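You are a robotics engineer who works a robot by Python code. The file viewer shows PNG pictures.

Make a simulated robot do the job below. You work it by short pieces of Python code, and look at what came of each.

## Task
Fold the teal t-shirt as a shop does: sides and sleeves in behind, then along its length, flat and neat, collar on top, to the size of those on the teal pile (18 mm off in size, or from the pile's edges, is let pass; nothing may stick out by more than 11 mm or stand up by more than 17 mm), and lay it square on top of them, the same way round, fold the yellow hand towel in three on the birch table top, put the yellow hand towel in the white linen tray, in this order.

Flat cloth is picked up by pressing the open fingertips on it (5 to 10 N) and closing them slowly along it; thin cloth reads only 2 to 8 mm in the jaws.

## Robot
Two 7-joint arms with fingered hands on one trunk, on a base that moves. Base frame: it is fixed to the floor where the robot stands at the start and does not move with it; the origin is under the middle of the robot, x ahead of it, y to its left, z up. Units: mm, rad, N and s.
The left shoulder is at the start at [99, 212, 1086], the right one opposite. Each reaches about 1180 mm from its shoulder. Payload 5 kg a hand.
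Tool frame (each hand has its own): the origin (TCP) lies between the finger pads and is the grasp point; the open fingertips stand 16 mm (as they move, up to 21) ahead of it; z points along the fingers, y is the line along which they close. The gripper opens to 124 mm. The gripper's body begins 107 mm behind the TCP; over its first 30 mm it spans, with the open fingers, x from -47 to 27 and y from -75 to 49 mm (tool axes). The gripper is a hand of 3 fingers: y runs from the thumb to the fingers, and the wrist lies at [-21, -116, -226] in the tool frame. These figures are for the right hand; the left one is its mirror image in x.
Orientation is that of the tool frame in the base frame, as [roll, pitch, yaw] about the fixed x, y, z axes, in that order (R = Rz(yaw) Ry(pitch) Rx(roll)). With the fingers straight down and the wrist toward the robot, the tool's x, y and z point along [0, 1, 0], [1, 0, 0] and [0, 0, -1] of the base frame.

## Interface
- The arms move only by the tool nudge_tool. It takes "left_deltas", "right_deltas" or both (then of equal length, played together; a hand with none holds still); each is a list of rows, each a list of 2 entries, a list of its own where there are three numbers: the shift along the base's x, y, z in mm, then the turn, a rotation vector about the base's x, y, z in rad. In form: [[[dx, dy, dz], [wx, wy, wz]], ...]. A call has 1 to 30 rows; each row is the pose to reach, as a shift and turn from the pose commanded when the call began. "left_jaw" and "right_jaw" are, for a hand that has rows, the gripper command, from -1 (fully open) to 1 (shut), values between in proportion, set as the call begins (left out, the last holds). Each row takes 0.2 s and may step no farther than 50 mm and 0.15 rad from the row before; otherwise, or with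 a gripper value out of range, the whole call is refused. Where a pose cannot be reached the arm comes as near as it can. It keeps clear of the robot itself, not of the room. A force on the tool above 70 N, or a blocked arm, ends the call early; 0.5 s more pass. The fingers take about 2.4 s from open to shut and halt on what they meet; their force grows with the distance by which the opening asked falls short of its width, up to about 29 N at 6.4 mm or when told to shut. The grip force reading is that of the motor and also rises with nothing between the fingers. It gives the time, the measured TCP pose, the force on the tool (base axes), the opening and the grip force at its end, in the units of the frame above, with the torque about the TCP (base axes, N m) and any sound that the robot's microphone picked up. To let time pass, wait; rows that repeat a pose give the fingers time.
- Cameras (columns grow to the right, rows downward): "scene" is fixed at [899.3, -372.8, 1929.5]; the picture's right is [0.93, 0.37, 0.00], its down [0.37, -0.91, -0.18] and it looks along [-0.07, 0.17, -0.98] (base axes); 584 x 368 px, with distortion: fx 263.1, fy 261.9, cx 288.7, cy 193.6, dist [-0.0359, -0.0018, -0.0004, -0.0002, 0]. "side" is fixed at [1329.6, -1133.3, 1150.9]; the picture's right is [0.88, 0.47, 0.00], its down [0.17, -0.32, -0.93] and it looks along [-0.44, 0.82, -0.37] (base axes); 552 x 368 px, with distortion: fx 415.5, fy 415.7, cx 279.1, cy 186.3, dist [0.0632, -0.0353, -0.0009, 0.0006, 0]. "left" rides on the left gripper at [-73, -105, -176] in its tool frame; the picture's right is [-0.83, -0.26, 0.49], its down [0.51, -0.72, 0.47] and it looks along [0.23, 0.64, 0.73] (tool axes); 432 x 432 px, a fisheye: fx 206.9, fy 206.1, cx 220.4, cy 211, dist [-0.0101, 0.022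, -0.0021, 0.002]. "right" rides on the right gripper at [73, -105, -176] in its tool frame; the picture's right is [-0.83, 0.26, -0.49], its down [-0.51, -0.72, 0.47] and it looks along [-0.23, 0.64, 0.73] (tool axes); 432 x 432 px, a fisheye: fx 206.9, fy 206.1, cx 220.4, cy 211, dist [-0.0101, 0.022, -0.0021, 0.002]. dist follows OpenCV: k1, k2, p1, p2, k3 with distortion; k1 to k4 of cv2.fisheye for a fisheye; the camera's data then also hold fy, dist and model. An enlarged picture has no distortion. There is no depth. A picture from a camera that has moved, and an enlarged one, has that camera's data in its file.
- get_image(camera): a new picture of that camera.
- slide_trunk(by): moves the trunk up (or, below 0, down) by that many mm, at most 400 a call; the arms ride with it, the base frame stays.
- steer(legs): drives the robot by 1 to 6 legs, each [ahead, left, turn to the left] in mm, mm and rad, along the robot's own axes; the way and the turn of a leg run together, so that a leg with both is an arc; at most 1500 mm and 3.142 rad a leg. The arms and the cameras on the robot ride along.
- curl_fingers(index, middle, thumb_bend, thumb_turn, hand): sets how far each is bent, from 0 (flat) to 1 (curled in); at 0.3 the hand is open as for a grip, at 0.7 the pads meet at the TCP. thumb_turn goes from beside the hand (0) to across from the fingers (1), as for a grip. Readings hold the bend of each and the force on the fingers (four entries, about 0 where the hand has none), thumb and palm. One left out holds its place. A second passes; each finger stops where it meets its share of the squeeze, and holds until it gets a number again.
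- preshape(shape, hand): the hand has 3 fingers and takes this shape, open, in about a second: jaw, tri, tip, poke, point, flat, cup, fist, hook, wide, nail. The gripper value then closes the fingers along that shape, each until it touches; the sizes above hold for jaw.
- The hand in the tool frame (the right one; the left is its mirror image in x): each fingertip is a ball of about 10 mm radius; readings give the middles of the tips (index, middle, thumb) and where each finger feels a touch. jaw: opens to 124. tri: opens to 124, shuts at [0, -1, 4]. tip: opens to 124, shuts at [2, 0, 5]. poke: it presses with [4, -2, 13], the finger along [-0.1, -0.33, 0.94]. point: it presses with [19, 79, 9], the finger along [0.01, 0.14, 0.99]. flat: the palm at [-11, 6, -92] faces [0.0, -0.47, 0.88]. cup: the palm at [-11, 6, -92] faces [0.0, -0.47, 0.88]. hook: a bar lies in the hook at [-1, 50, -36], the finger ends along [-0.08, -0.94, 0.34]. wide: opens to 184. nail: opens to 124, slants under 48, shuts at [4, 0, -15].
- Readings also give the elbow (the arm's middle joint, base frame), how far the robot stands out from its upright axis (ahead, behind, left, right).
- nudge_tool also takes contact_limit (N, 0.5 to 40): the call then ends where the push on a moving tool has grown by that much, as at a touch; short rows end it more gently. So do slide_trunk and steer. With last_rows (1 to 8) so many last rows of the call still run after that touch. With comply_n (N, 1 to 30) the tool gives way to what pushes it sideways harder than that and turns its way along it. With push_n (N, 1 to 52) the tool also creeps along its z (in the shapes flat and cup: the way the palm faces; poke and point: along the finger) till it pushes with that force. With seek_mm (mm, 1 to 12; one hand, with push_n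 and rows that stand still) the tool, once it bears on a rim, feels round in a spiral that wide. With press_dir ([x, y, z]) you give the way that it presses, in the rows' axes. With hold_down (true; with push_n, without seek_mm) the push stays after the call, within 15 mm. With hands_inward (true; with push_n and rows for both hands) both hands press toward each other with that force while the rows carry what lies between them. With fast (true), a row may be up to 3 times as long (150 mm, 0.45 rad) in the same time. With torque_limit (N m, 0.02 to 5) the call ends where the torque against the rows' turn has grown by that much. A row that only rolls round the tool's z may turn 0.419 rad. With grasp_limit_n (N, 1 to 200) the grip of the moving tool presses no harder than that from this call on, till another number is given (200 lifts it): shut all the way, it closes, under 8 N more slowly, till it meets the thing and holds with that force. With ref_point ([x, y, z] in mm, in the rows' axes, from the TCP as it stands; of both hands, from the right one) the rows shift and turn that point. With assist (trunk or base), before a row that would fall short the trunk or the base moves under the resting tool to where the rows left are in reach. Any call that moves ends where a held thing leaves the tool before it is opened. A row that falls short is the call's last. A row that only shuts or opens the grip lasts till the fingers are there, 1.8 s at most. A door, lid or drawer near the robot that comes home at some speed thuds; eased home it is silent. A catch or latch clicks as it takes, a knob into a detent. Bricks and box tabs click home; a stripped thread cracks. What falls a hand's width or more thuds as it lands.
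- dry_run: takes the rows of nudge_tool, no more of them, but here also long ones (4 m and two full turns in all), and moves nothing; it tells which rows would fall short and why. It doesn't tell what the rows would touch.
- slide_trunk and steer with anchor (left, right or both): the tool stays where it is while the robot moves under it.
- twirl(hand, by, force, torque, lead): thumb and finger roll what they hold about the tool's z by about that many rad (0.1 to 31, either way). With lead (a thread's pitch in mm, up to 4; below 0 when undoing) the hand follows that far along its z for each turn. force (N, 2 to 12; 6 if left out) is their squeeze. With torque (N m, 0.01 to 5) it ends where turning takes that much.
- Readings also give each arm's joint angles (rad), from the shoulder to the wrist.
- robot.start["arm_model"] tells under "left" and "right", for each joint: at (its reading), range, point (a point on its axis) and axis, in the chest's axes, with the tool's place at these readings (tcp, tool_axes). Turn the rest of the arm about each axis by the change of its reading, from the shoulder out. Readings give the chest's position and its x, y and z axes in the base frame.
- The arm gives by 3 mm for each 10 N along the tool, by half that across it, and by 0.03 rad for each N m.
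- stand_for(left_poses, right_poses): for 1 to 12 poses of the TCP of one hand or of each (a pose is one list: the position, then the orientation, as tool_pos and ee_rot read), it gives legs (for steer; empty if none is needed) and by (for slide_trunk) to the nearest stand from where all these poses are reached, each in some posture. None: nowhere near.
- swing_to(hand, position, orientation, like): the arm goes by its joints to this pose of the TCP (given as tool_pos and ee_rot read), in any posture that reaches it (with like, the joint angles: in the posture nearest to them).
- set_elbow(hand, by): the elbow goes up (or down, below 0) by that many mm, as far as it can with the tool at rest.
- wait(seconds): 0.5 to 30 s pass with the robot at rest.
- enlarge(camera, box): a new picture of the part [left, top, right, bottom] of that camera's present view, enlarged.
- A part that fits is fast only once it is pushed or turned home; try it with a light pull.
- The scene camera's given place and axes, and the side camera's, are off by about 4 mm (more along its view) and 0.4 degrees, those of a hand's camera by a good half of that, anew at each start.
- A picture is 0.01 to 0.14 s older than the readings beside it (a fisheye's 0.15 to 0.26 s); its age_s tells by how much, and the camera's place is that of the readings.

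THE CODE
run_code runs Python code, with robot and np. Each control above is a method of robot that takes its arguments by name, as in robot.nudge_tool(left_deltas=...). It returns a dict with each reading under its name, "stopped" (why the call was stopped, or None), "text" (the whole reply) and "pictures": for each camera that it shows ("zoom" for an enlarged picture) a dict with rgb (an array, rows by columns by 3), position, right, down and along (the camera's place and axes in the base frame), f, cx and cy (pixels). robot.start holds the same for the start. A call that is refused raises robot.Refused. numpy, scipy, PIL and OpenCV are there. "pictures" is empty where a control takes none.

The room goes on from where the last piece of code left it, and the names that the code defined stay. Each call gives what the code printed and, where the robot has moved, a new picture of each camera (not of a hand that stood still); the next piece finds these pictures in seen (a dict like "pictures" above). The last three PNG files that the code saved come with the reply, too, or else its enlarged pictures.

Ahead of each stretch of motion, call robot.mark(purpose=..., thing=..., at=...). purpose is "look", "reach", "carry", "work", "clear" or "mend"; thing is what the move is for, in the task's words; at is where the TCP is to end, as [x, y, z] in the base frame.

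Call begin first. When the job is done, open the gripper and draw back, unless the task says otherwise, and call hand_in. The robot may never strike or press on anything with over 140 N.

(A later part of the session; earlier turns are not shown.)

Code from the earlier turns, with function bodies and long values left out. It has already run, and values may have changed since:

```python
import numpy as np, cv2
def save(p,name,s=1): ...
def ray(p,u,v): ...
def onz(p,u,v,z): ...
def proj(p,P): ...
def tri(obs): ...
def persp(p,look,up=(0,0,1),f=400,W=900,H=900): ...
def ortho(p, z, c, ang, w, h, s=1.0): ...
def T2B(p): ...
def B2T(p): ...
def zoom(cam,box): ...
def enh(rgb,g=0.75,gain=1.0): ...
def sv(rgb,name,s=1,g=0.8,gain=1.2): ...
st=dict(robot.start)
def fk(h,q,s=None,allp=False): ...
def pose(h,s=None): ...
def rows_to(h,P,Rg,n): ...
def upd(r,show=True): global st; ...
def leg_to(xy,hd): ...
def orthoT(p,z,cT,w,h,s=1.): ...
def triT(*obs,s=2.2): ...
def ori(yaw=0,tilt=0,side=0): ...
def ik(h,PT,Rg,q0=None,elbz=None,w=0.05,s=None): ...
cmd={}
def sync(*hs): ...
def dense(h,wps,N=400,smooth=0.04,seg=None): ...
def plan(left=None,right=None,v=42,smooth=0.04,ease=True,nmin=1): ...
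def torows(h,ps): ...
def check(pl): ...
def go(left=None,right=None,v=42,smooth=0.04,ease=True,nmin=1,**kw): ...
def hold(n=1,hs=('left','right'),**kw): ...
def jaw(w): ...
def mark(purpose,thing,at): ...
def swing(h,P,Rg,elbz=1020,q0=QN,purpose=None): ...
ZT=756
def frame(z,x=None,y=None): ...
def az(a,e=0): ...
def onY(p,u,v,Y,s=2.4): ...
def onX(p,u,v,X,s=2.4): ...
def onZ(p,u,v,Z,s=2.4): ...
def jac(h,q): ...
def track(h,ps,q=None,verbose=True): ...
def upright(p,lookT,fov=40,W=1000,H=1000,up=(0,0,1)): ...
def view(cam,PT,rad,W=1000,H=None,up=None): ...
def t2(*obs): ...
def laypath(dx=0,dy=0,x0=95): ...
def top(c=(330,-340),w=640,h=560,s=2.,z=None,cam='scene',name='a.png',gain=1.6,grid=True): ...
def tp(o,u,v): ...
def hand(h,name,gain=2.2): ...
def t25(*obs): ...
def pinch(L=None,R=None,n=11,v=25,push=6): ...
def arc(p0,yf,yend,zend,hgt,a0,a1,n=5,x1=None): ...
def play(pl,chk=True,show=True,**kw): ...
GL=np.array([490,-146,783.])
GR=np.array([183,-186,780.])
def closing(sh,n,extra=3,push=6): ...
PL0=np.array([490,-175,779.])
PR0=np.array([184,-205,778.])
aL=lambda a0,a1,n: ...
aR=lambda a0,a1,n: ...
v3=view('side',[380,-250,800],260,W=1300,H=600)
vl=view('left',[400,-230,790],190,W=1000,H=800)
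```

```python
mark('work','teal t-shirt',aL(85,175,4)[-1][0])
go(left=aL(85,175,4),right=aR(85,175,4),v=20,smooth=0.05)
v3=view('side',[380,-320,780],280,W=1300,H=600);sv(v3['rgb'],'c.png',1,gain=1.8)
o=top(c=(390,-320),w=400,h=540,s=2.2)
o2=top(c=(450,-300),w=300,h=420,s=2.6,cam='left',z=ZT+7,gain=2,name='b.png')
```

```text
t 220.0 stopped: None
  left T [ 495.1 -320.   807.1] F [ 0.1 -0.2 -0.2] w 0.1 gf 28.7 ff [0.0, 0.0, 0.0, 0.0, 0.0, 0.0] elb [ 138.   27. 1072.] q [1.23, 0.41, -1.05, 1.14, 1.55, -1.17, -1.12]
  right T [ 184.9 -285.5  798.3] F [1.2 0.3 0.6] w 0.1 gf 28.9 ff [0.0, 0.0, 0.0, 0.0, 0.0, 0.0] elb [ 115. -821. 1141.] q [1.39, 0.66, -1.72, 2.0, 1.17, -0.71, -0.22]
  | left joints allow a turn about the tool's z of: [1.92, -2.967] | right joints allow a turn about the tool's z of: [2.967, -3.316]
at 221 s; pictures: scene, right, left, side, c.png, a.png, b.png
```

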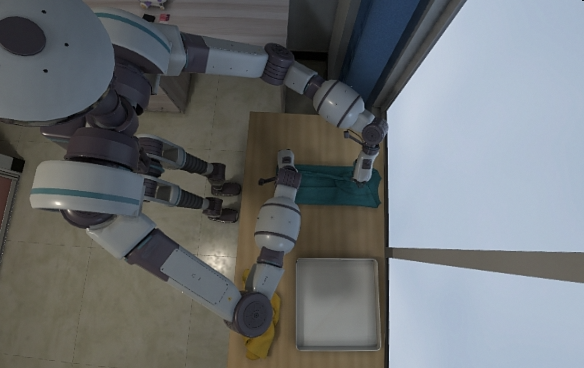

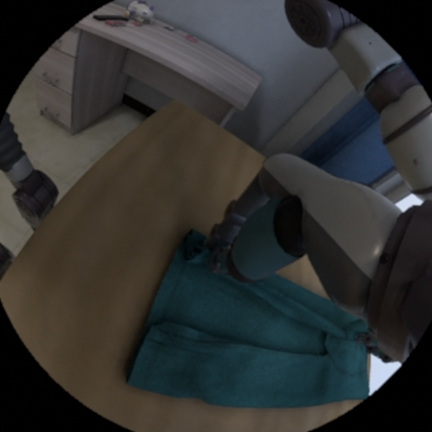

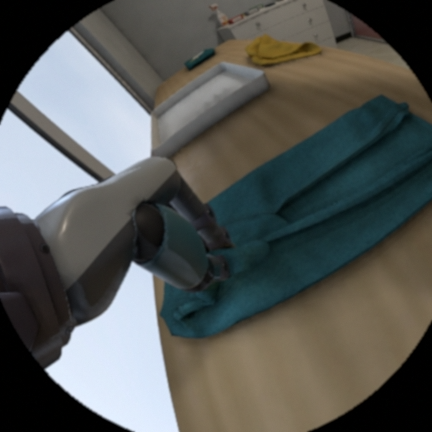

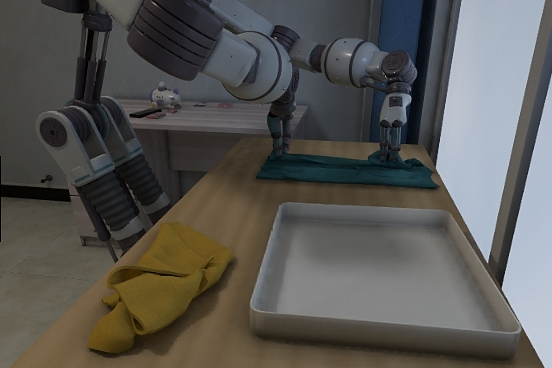

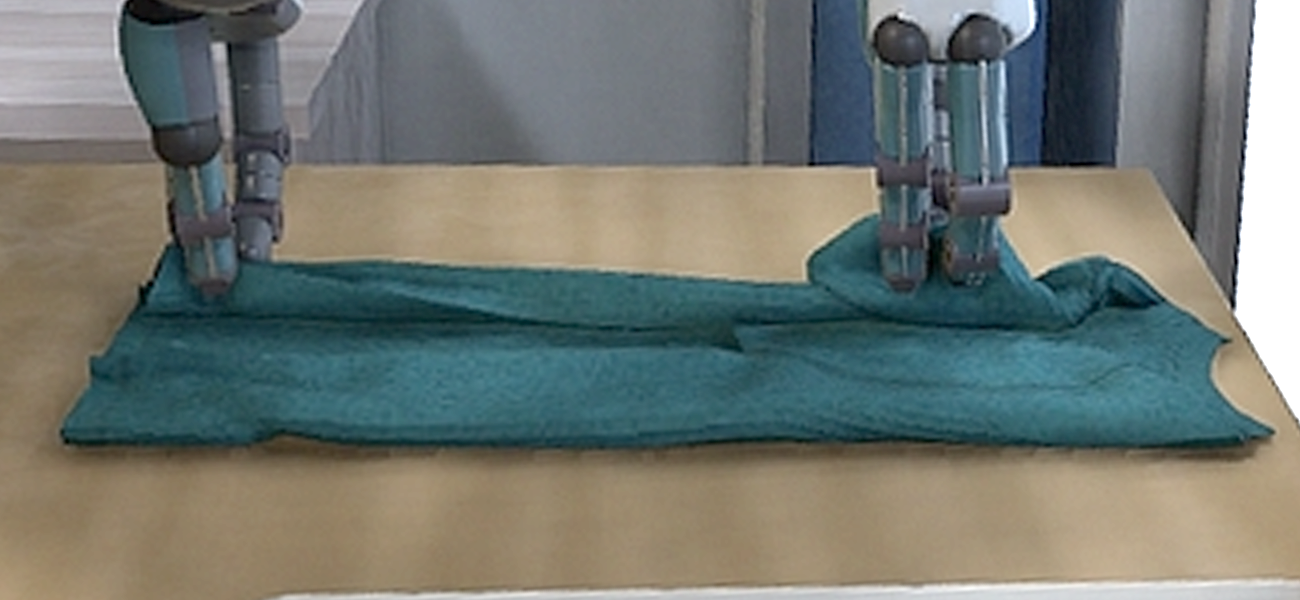

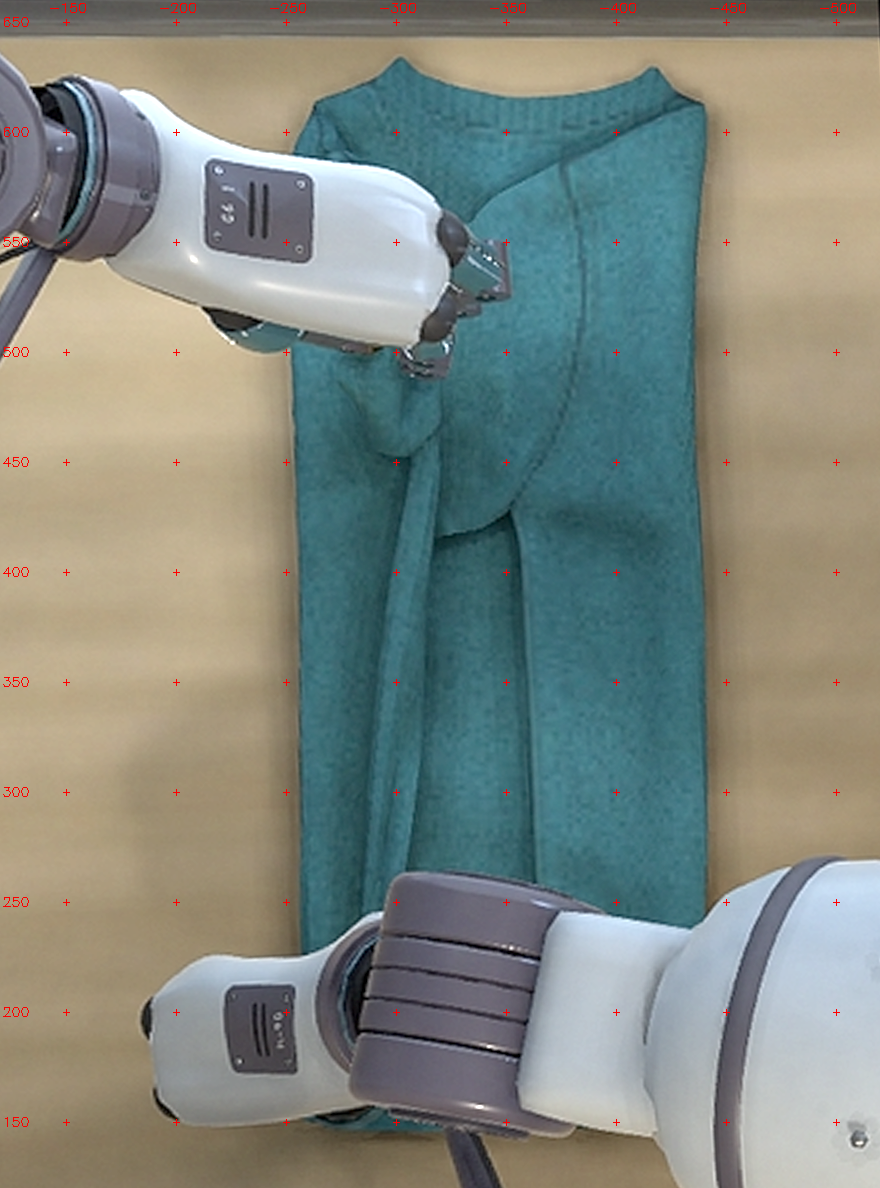

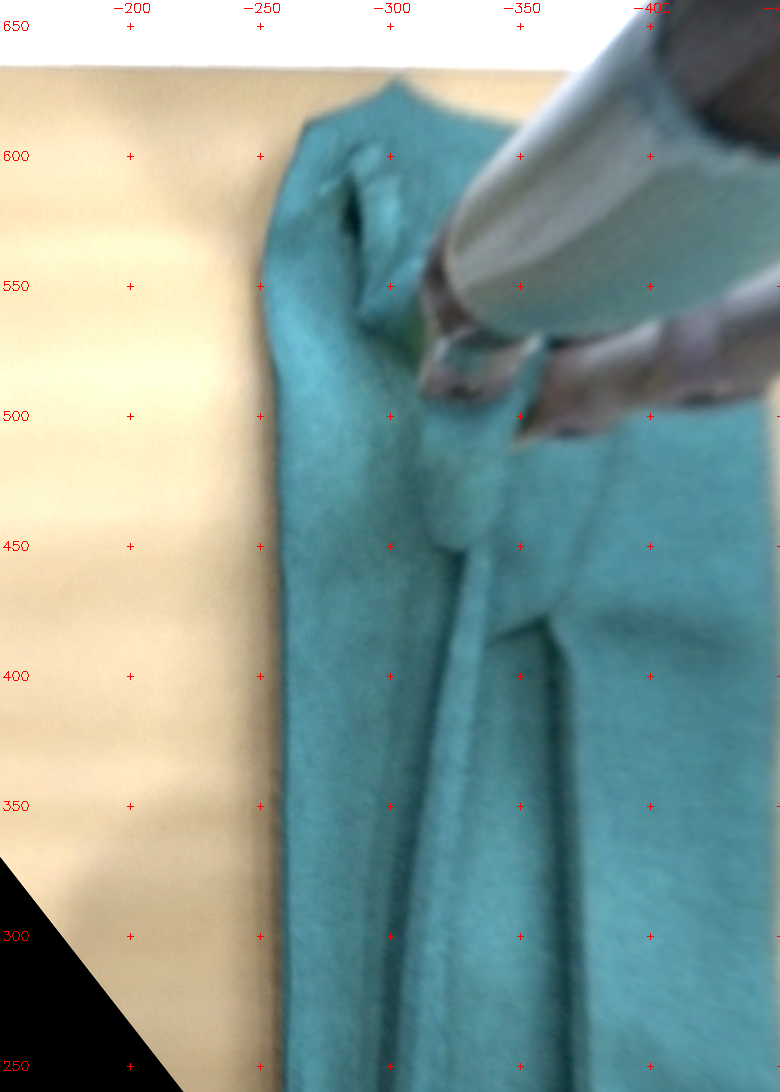

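```python
mark('clear','teal t-shirt',[495,-318,835])
go(left=[([495,-320,799],ori(-90,-3))],right=[([185,-287,792],ori(90,6))],v=8,show=False)
hold(4,left_jaw=jaw(40),right_jaw=jaw(40),show=False)
go(left=[([495,-320,835],None)],right=[([185,-288,825],None)],v=18)
v3=view('side',[380,-320,780],280,W=1300,H=600);sv(v3['rgb'],'c.png',1,gain=1.8)
vl=view('left',[510,-305,775],110,W=1000,H=800);sv(vl['rgb'],'b.png',1,gain=2.2)
vr=view('right',[190,-300,768],90,W=1000,H=800);sv(vr['rgb'],'a.png',1,gain=2.2)
```

```text
t 225.0 stopped: None
  left T [ 492.7 -320.1  832.7] F [-0.6 -0.4  0.1] w 38.0 gf 0.1 ff [0.0, 0.1, 0.0, 0.1, 0.0, 0.0] elb [ 147.   32. 1096.] q [1.28, 0.41, -1.1, 1.19, 1.5, -1.2, -1.02]
  right T [ 183.8 -287.   824. ] F [-0.5 -0.1  0.9] w 41.7 gf 0.1 ff [0.0, 0.0, 0.0, 0.0, 0.0, 0.0] elb [  99. -841. 1146.] q [1.38, 0.71, -1.69, 2.03, 1.26, -0.63, -0.31]
  | left joints allow a turn about the tool's z of: [1.92, -2.793] | right joints allow a turn about the tool's z of: [2.094, -3.665]
at 225 s; pictures: scene, right, left, side, c.png, b.png, a.png
```

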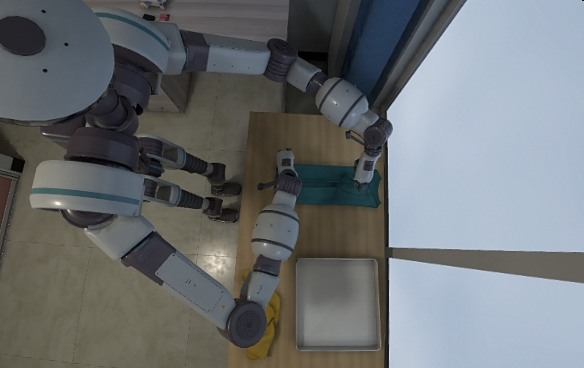

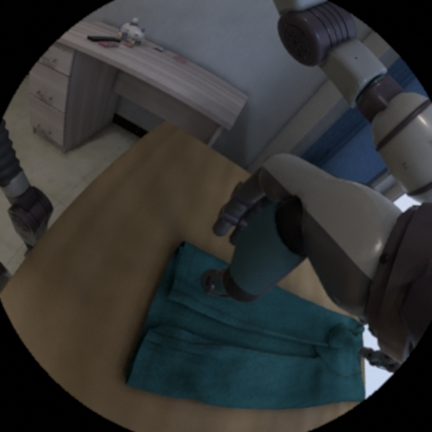

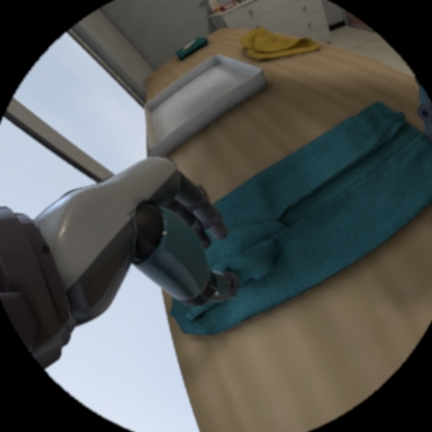

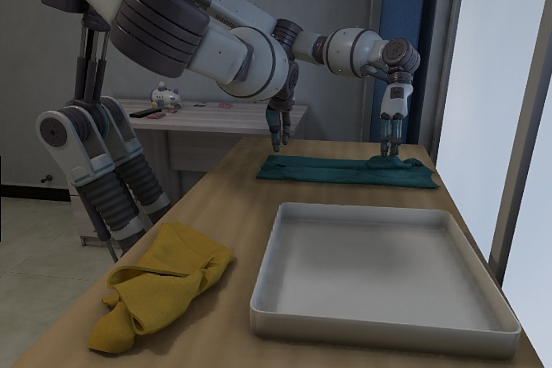

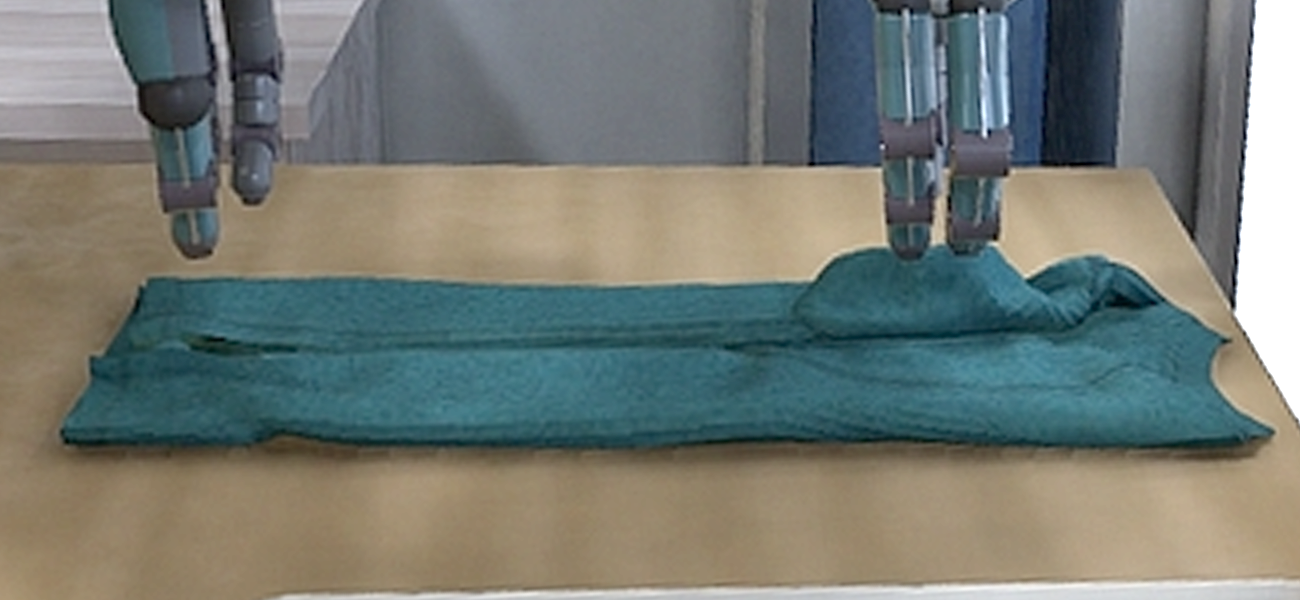

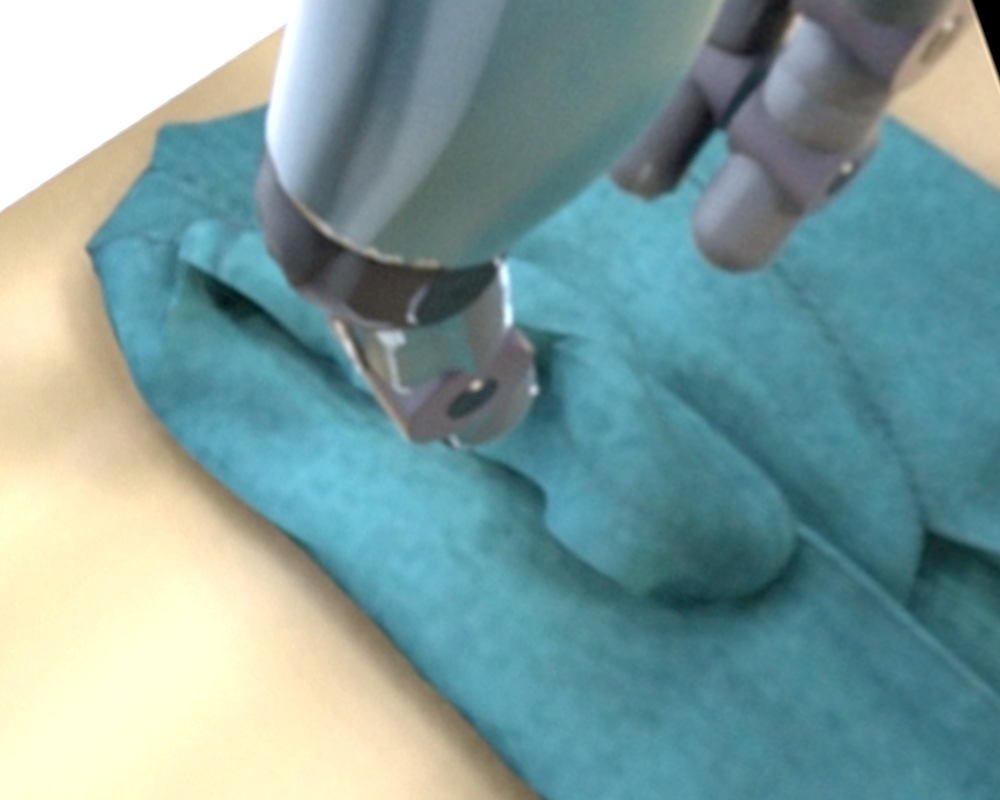

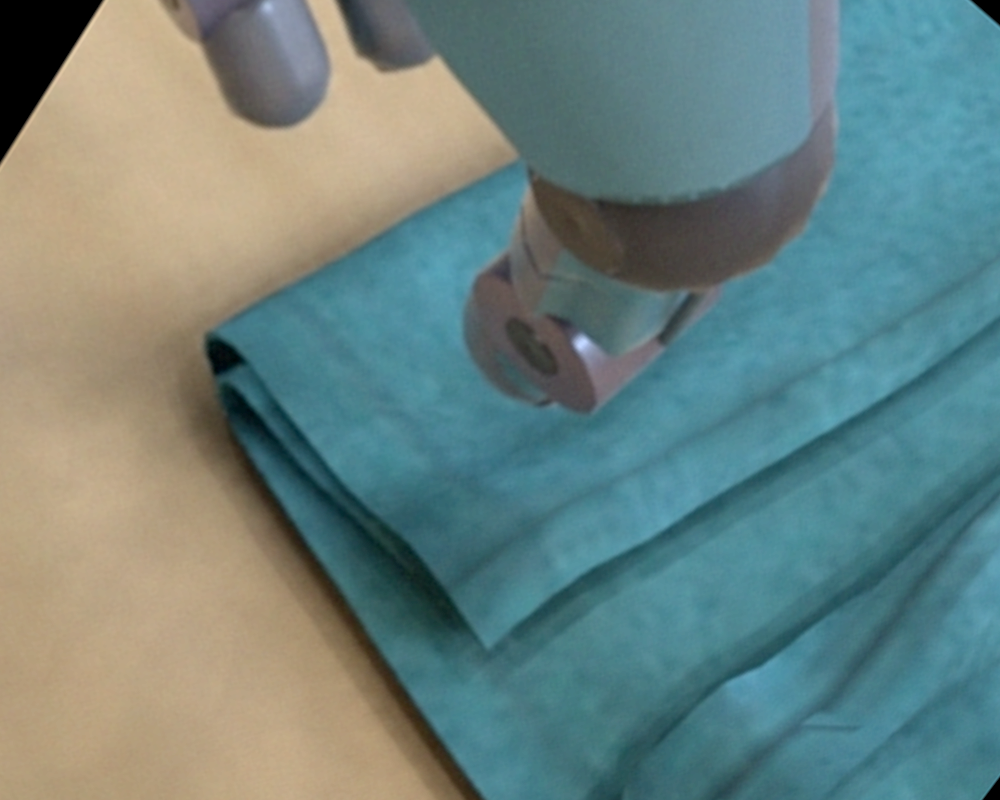

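```python
v3=view('side',[520,-320,780],110,W=1200,H=600);sv(v3['rgb'],'c.png',1,gain=2)
o=top(c=(500,-330),w=300,h=300,s=3.2)
o2=top(c=(510,-320),w=240,h=260,s=3.5,cam='left',z=ZT+18,gain=2.2,name='b.png')
```

```text
at 225 s; pictures: c.png, a.png, b.png
```

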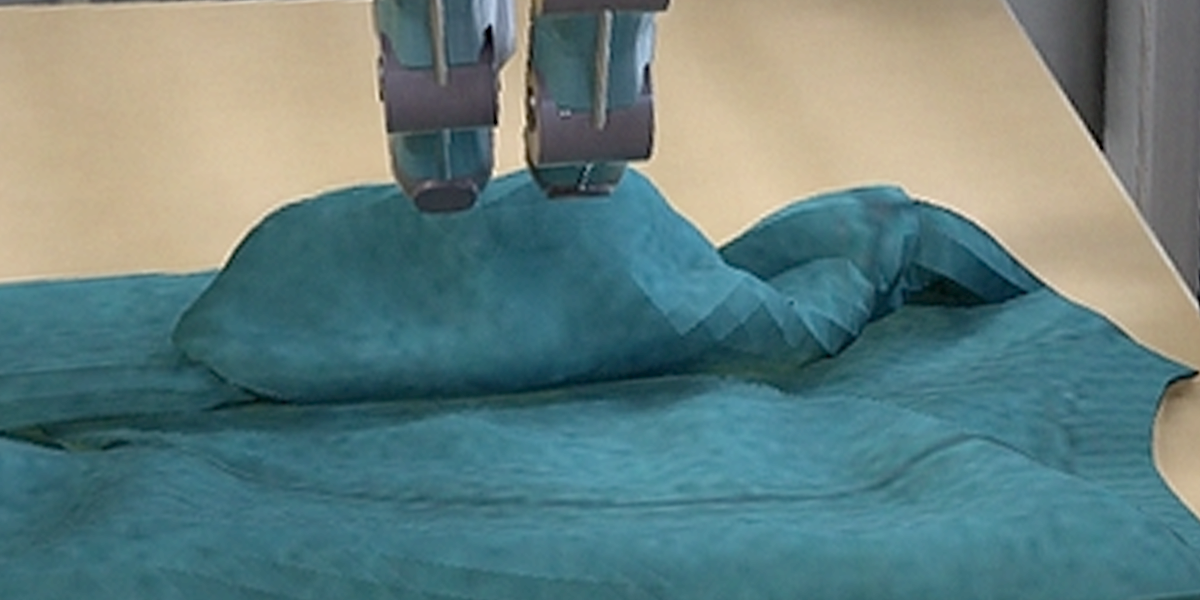

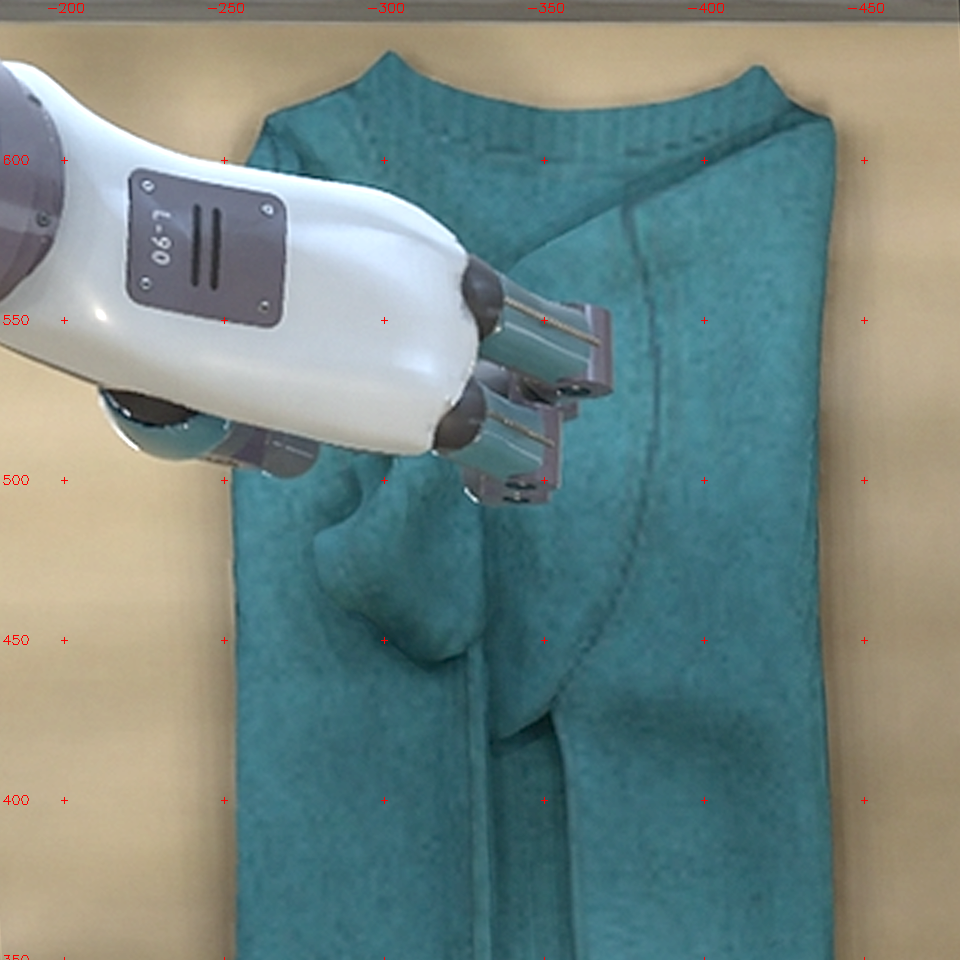

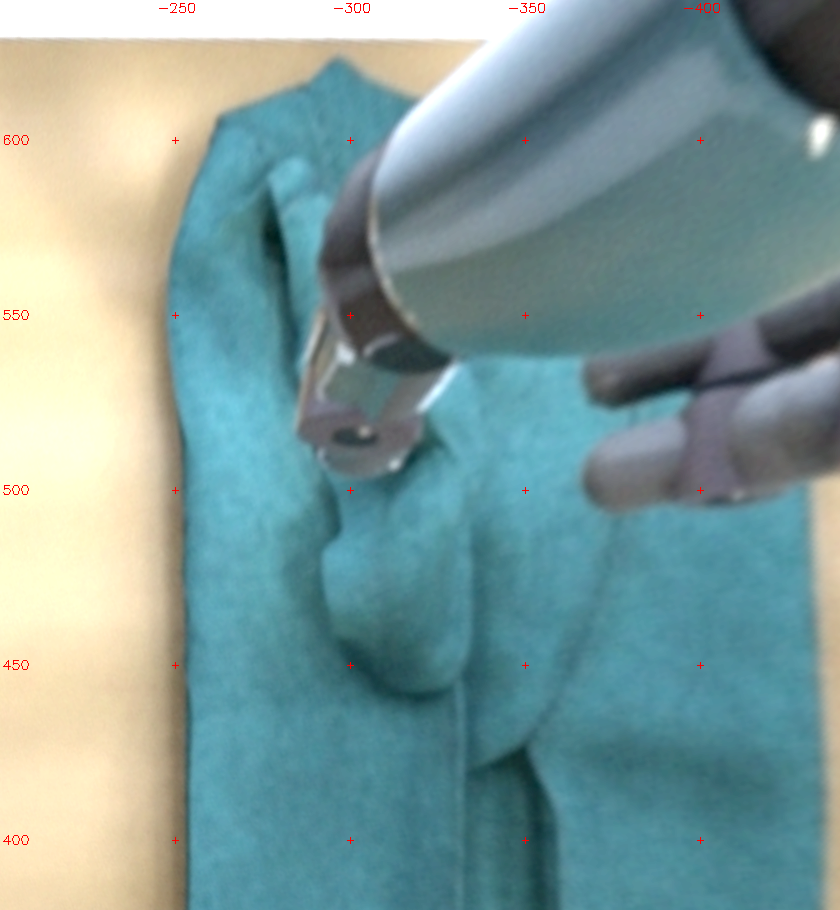

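```python
mark('work','teal t-shirt',[497,-385,802])
go(left=[([497,-304,820],ori(-90,15)),([497,-305,799],ori(-90,15)),([497,-385,802],ori(-90,15))],v=13,smooth=0.03,left_jaw=jaw(60))
v3=view('side',[520,-340,780],110,W=1200,H=600);sv(v3['rgb'],'c.png',1,gain=2)
o=top(c=(500,-330),w=300,h=300,s=3.2)
vl=view('left',[505,-340,775],110,W=1000,H=800);sv(vl['rgb'],'b.png',1,gain=2.2)
```

```text
t 228.9 stopped: None
  left T [ 499.3 -385.   802.9] F [-0.1  0.   0.3] w 57.9 gf 0.1 ff [0.1, 0.0, 0.1, 0.1, 0.1, 0.0] elb [ 137.   -9. 1046.] q [1.17, 0.32, -0.97, 1.04, 1.71, -1.1, -1.28]
  right T [ 183.4 -286.7  824. ] F [-0.1  0.8  0.1] w 41.7 gf 0.0 ff [0.0, 0.0, 0.0, 0.0, 0.0, 0.0] elb [ 102. -841. 1153.] q [1.39, 0.71, -1.7, 2.03, 1.26, -0.62, -0.3]
  | left joints allow a turn about the tool's z of: [1.222, -2.618]
at 229 s; pictures: scene, left, side, c.png, a.png, b.png
```

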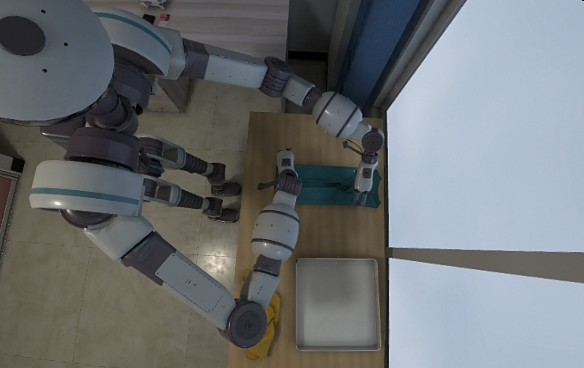

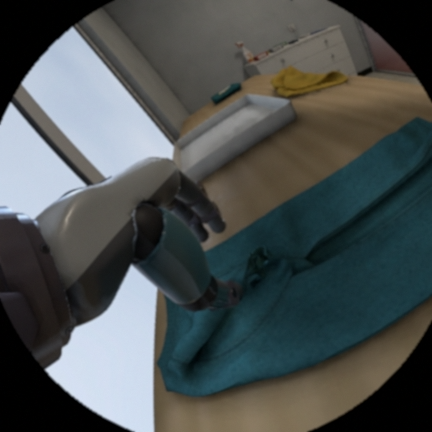

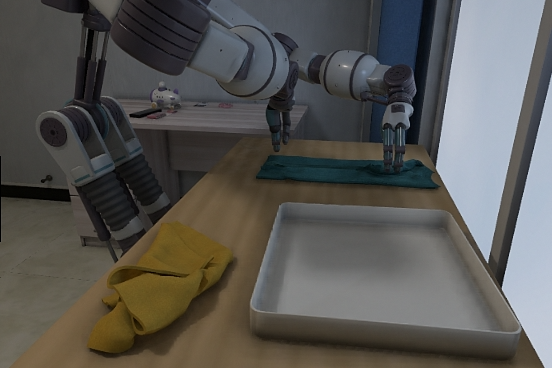

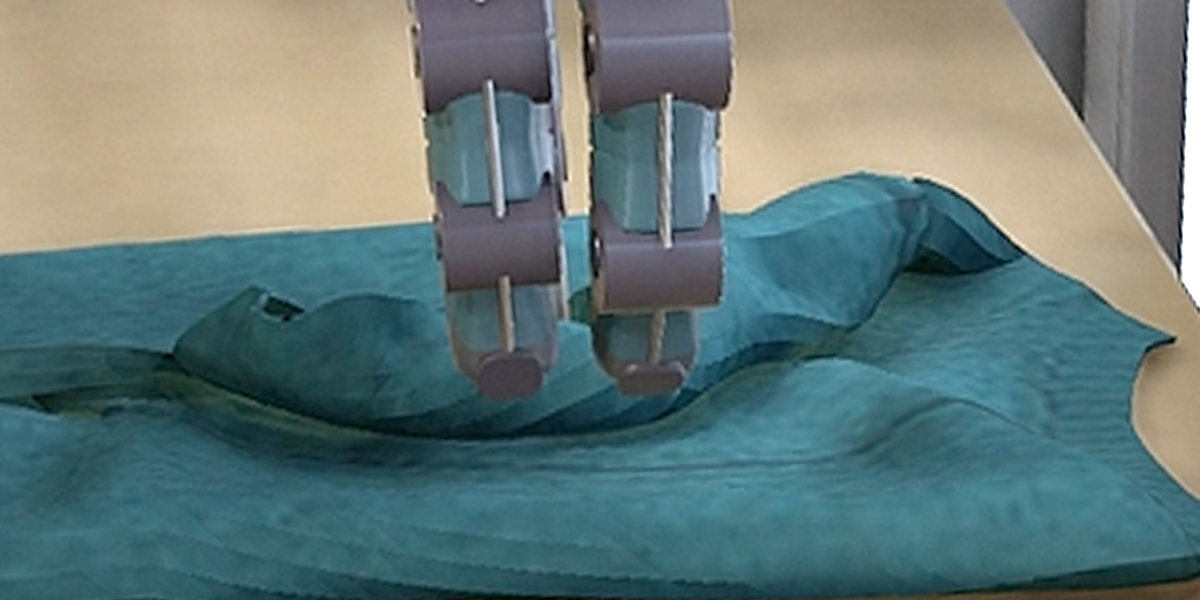

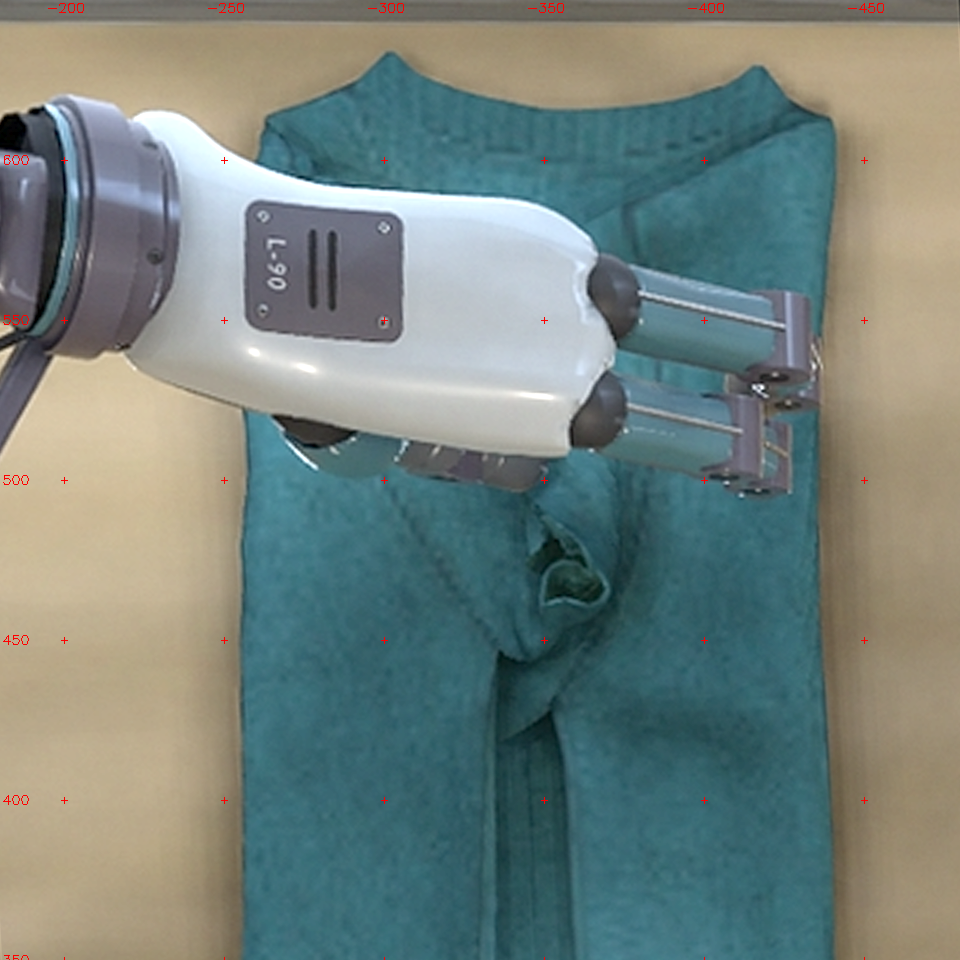

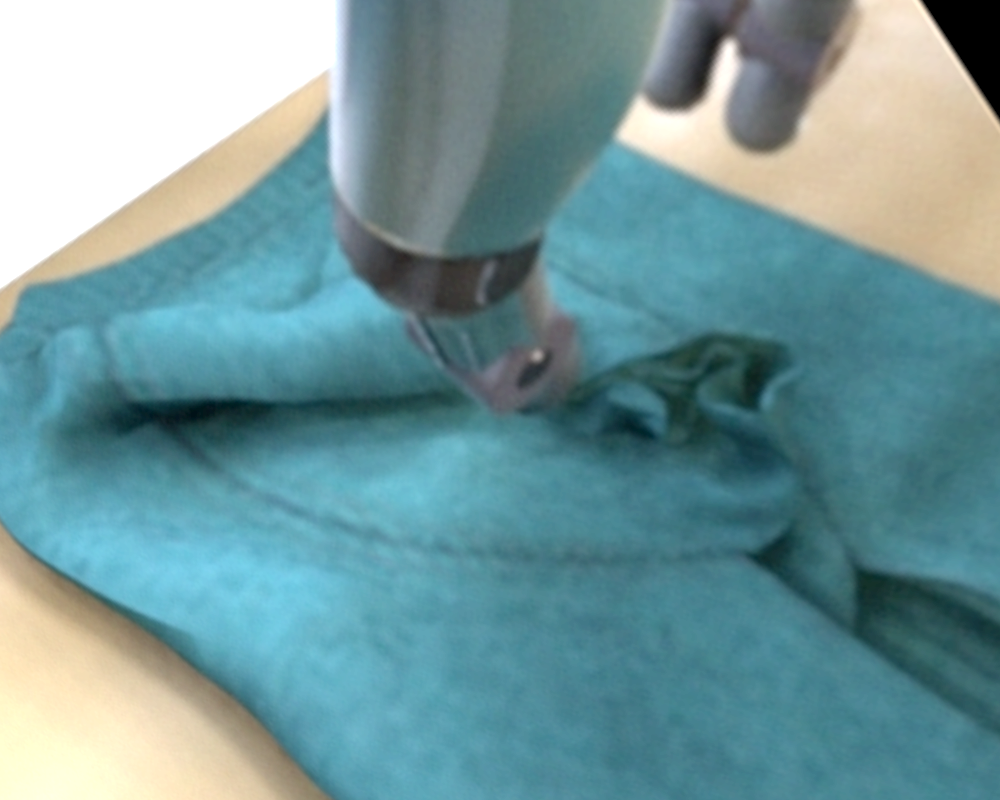

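```python
mark('work','teal t-shirt',[540,-440,803])
go(left=[([515,-410,803],ori(-82,15)),([540,-444,803],ori(-72,15)),([542,-446,840],ori(-72,15))],v=13,smooth=0.04)
v3=view('side',[520,-340,780],110,W=1200,H=600);sv(v3['rgb'],'c.png',1,gain=2)
o=top(c=(500,-330),w=300,h=300,s=3.2)
vl=view('left',[515,-345,775],120,W=1000,H=800);sv(vl['rgb'],'b.png',1,gain=2.2)
```

```text
t 232.0 stopped: None
  left T [ 542.2 -446.8  841.9] F [-0.3 -0.4 -0.3] w 57.9 gf 0.0 ff [0.0, 0.0, 0.0, 0.1, 0.0, 0.0] elb [ 145.  -27. 1060.] q [1.21, 0.29, -1.02, 1.12, 1.5, -0.84, -0.85]
  right T [ 183.3 -287.   823.9] F [-1.   0.3 -0.5] w 41.7 gf 0.1 ff [0.0, 0.1, 0.0, 0.0, 0.0, 0.1] elb [ 102. -841. 1153.] q [1.39, 0.71, -1.7, 2.03, 1.26, -0.62, -0.31]
  | left joints allow a turn about the tool's z of: [1.047, -2.094]
at 232 s; pictures: scene, left, side, c.png, a.png, b.png
```

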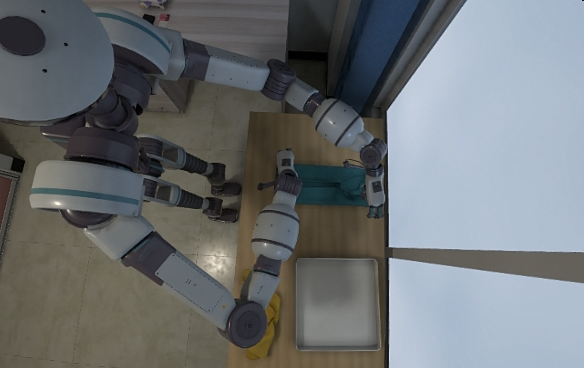

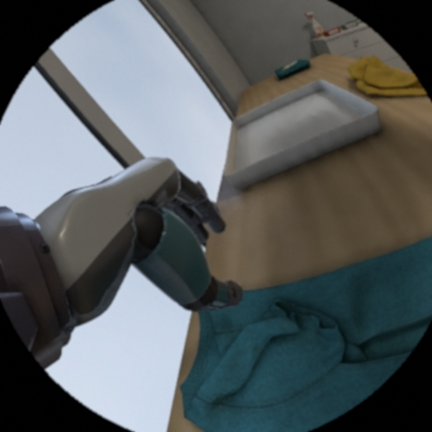

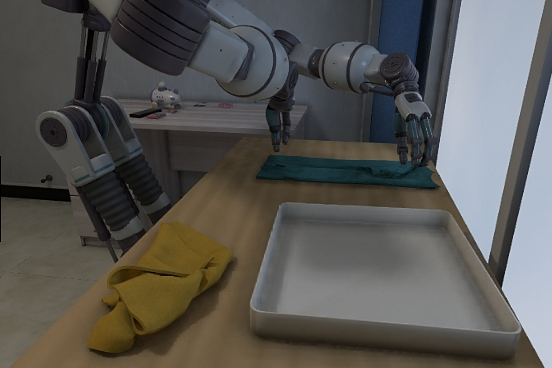

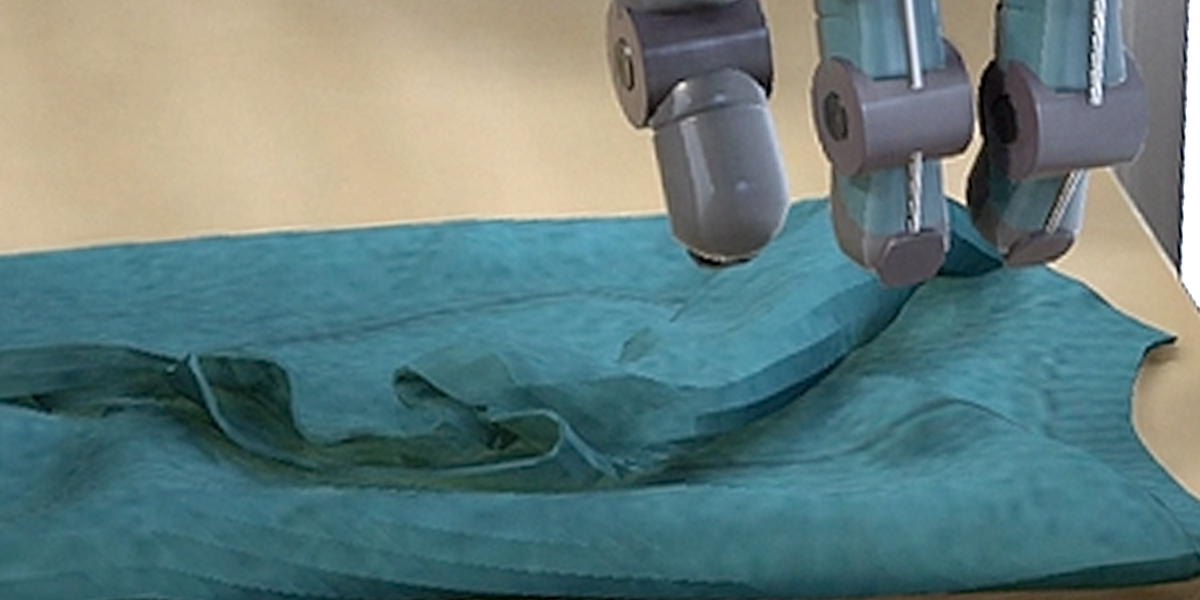

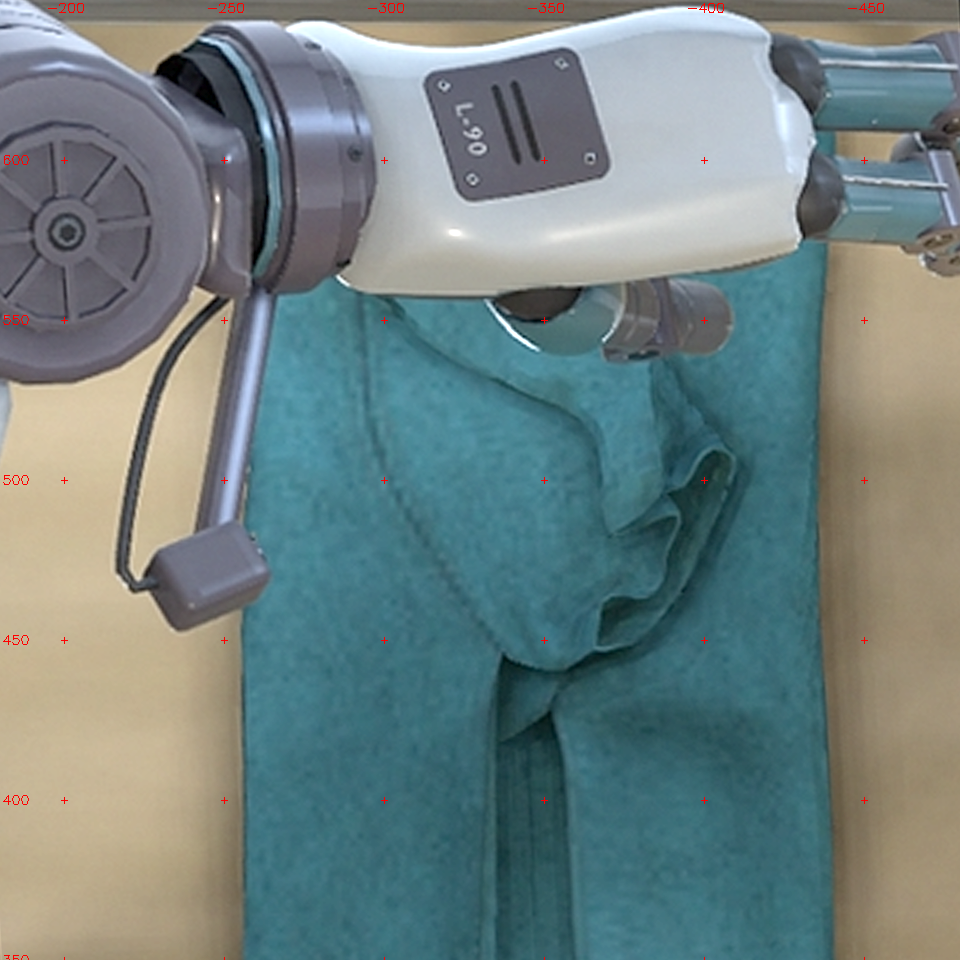

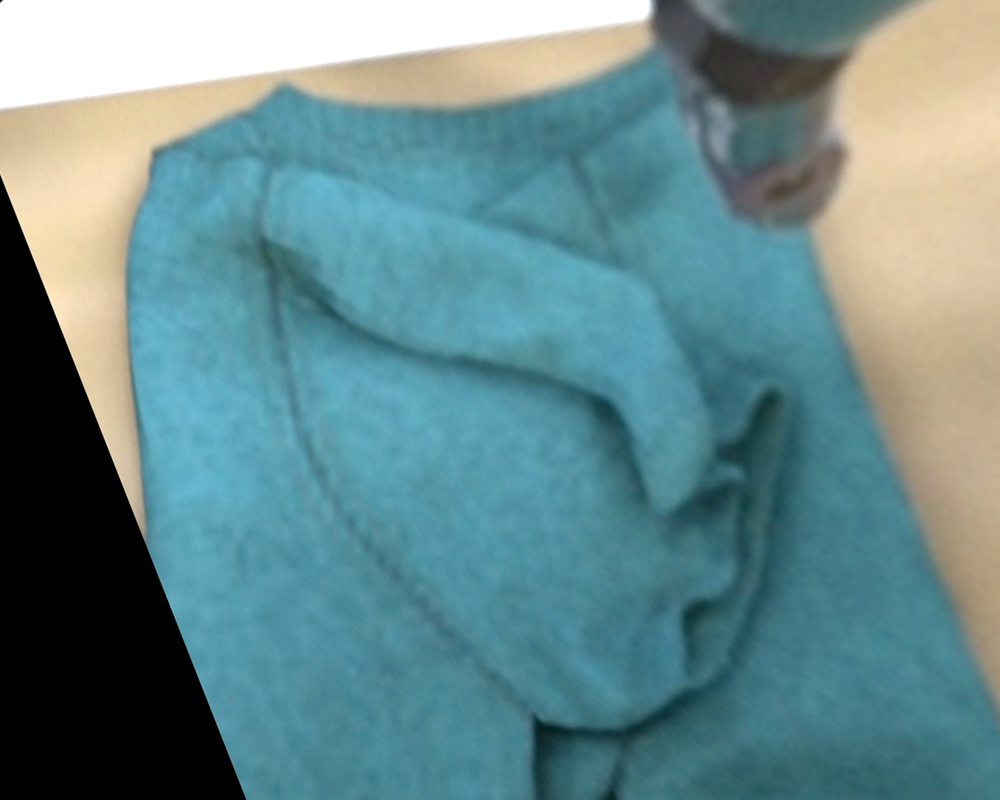

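```python
def thumb_at(x,y,z,yaw,tilt=20,half=30):
    t=np.radians(tilt);d=az(yaw)*(half*np.cos(t)-4*np.sin(t))
    return ([x+d[0],y+d[1],z+half*np.sin(t)+20.5*np.cos(t)],ori(yaw,tilt))
w=[thumb_at(494,-338,805,-65),thumb_at(494,-338,773,-65),thumb_at(570,-380,773,-65),thumb_at(568,-378,815,-65)]
mark('work','teal t-shirt',w[2][0])
go(left=w,v=20,smooth=0.02,left_jaw=jaw(40))
v3=view('side',[520,-340,780],110,W=1200,H=600);sv(v3['rgb'],'c.png',1,gain=2)
o=top(c=(500,-330),w=300,h=300,s=3.2)
vl=view('left',[525,-345,775],120,W=1000,H=800);sv(vl['rgb'],'b.png',1,gain=2.2)
```

```text
t 235.2 stopped: None
  left T [ 579.3 -403.2  844.5] F [0.5 0.  0.4] w 38.4 gf 0.1 ff [0.0, 0.1, 0.0, 0.0, 0.1, 0.0] elb [ 135.   -7. 1049.] q [1.18, 0.32, -0.95, 1.09, 1.54, -0.76, -0.88]
  right T [ 183.5 -287.2  823.9] F [ 0.2 -0.9 -0.2] w 41.7 gf 0.0 ff [0.0, 0.0, 0.0, 0.0, 0.0, 0.0] elb [ 102. -841. 1153.] q [1.39, 0.71, -1.7, 2.03, 1.26, -0.62, -0.3]
  | left joints allow a turn about the tool's z of: [1.047, -3.491]
at 235 s; pictures: scene, left, side, c.png, a.png, b.png
```

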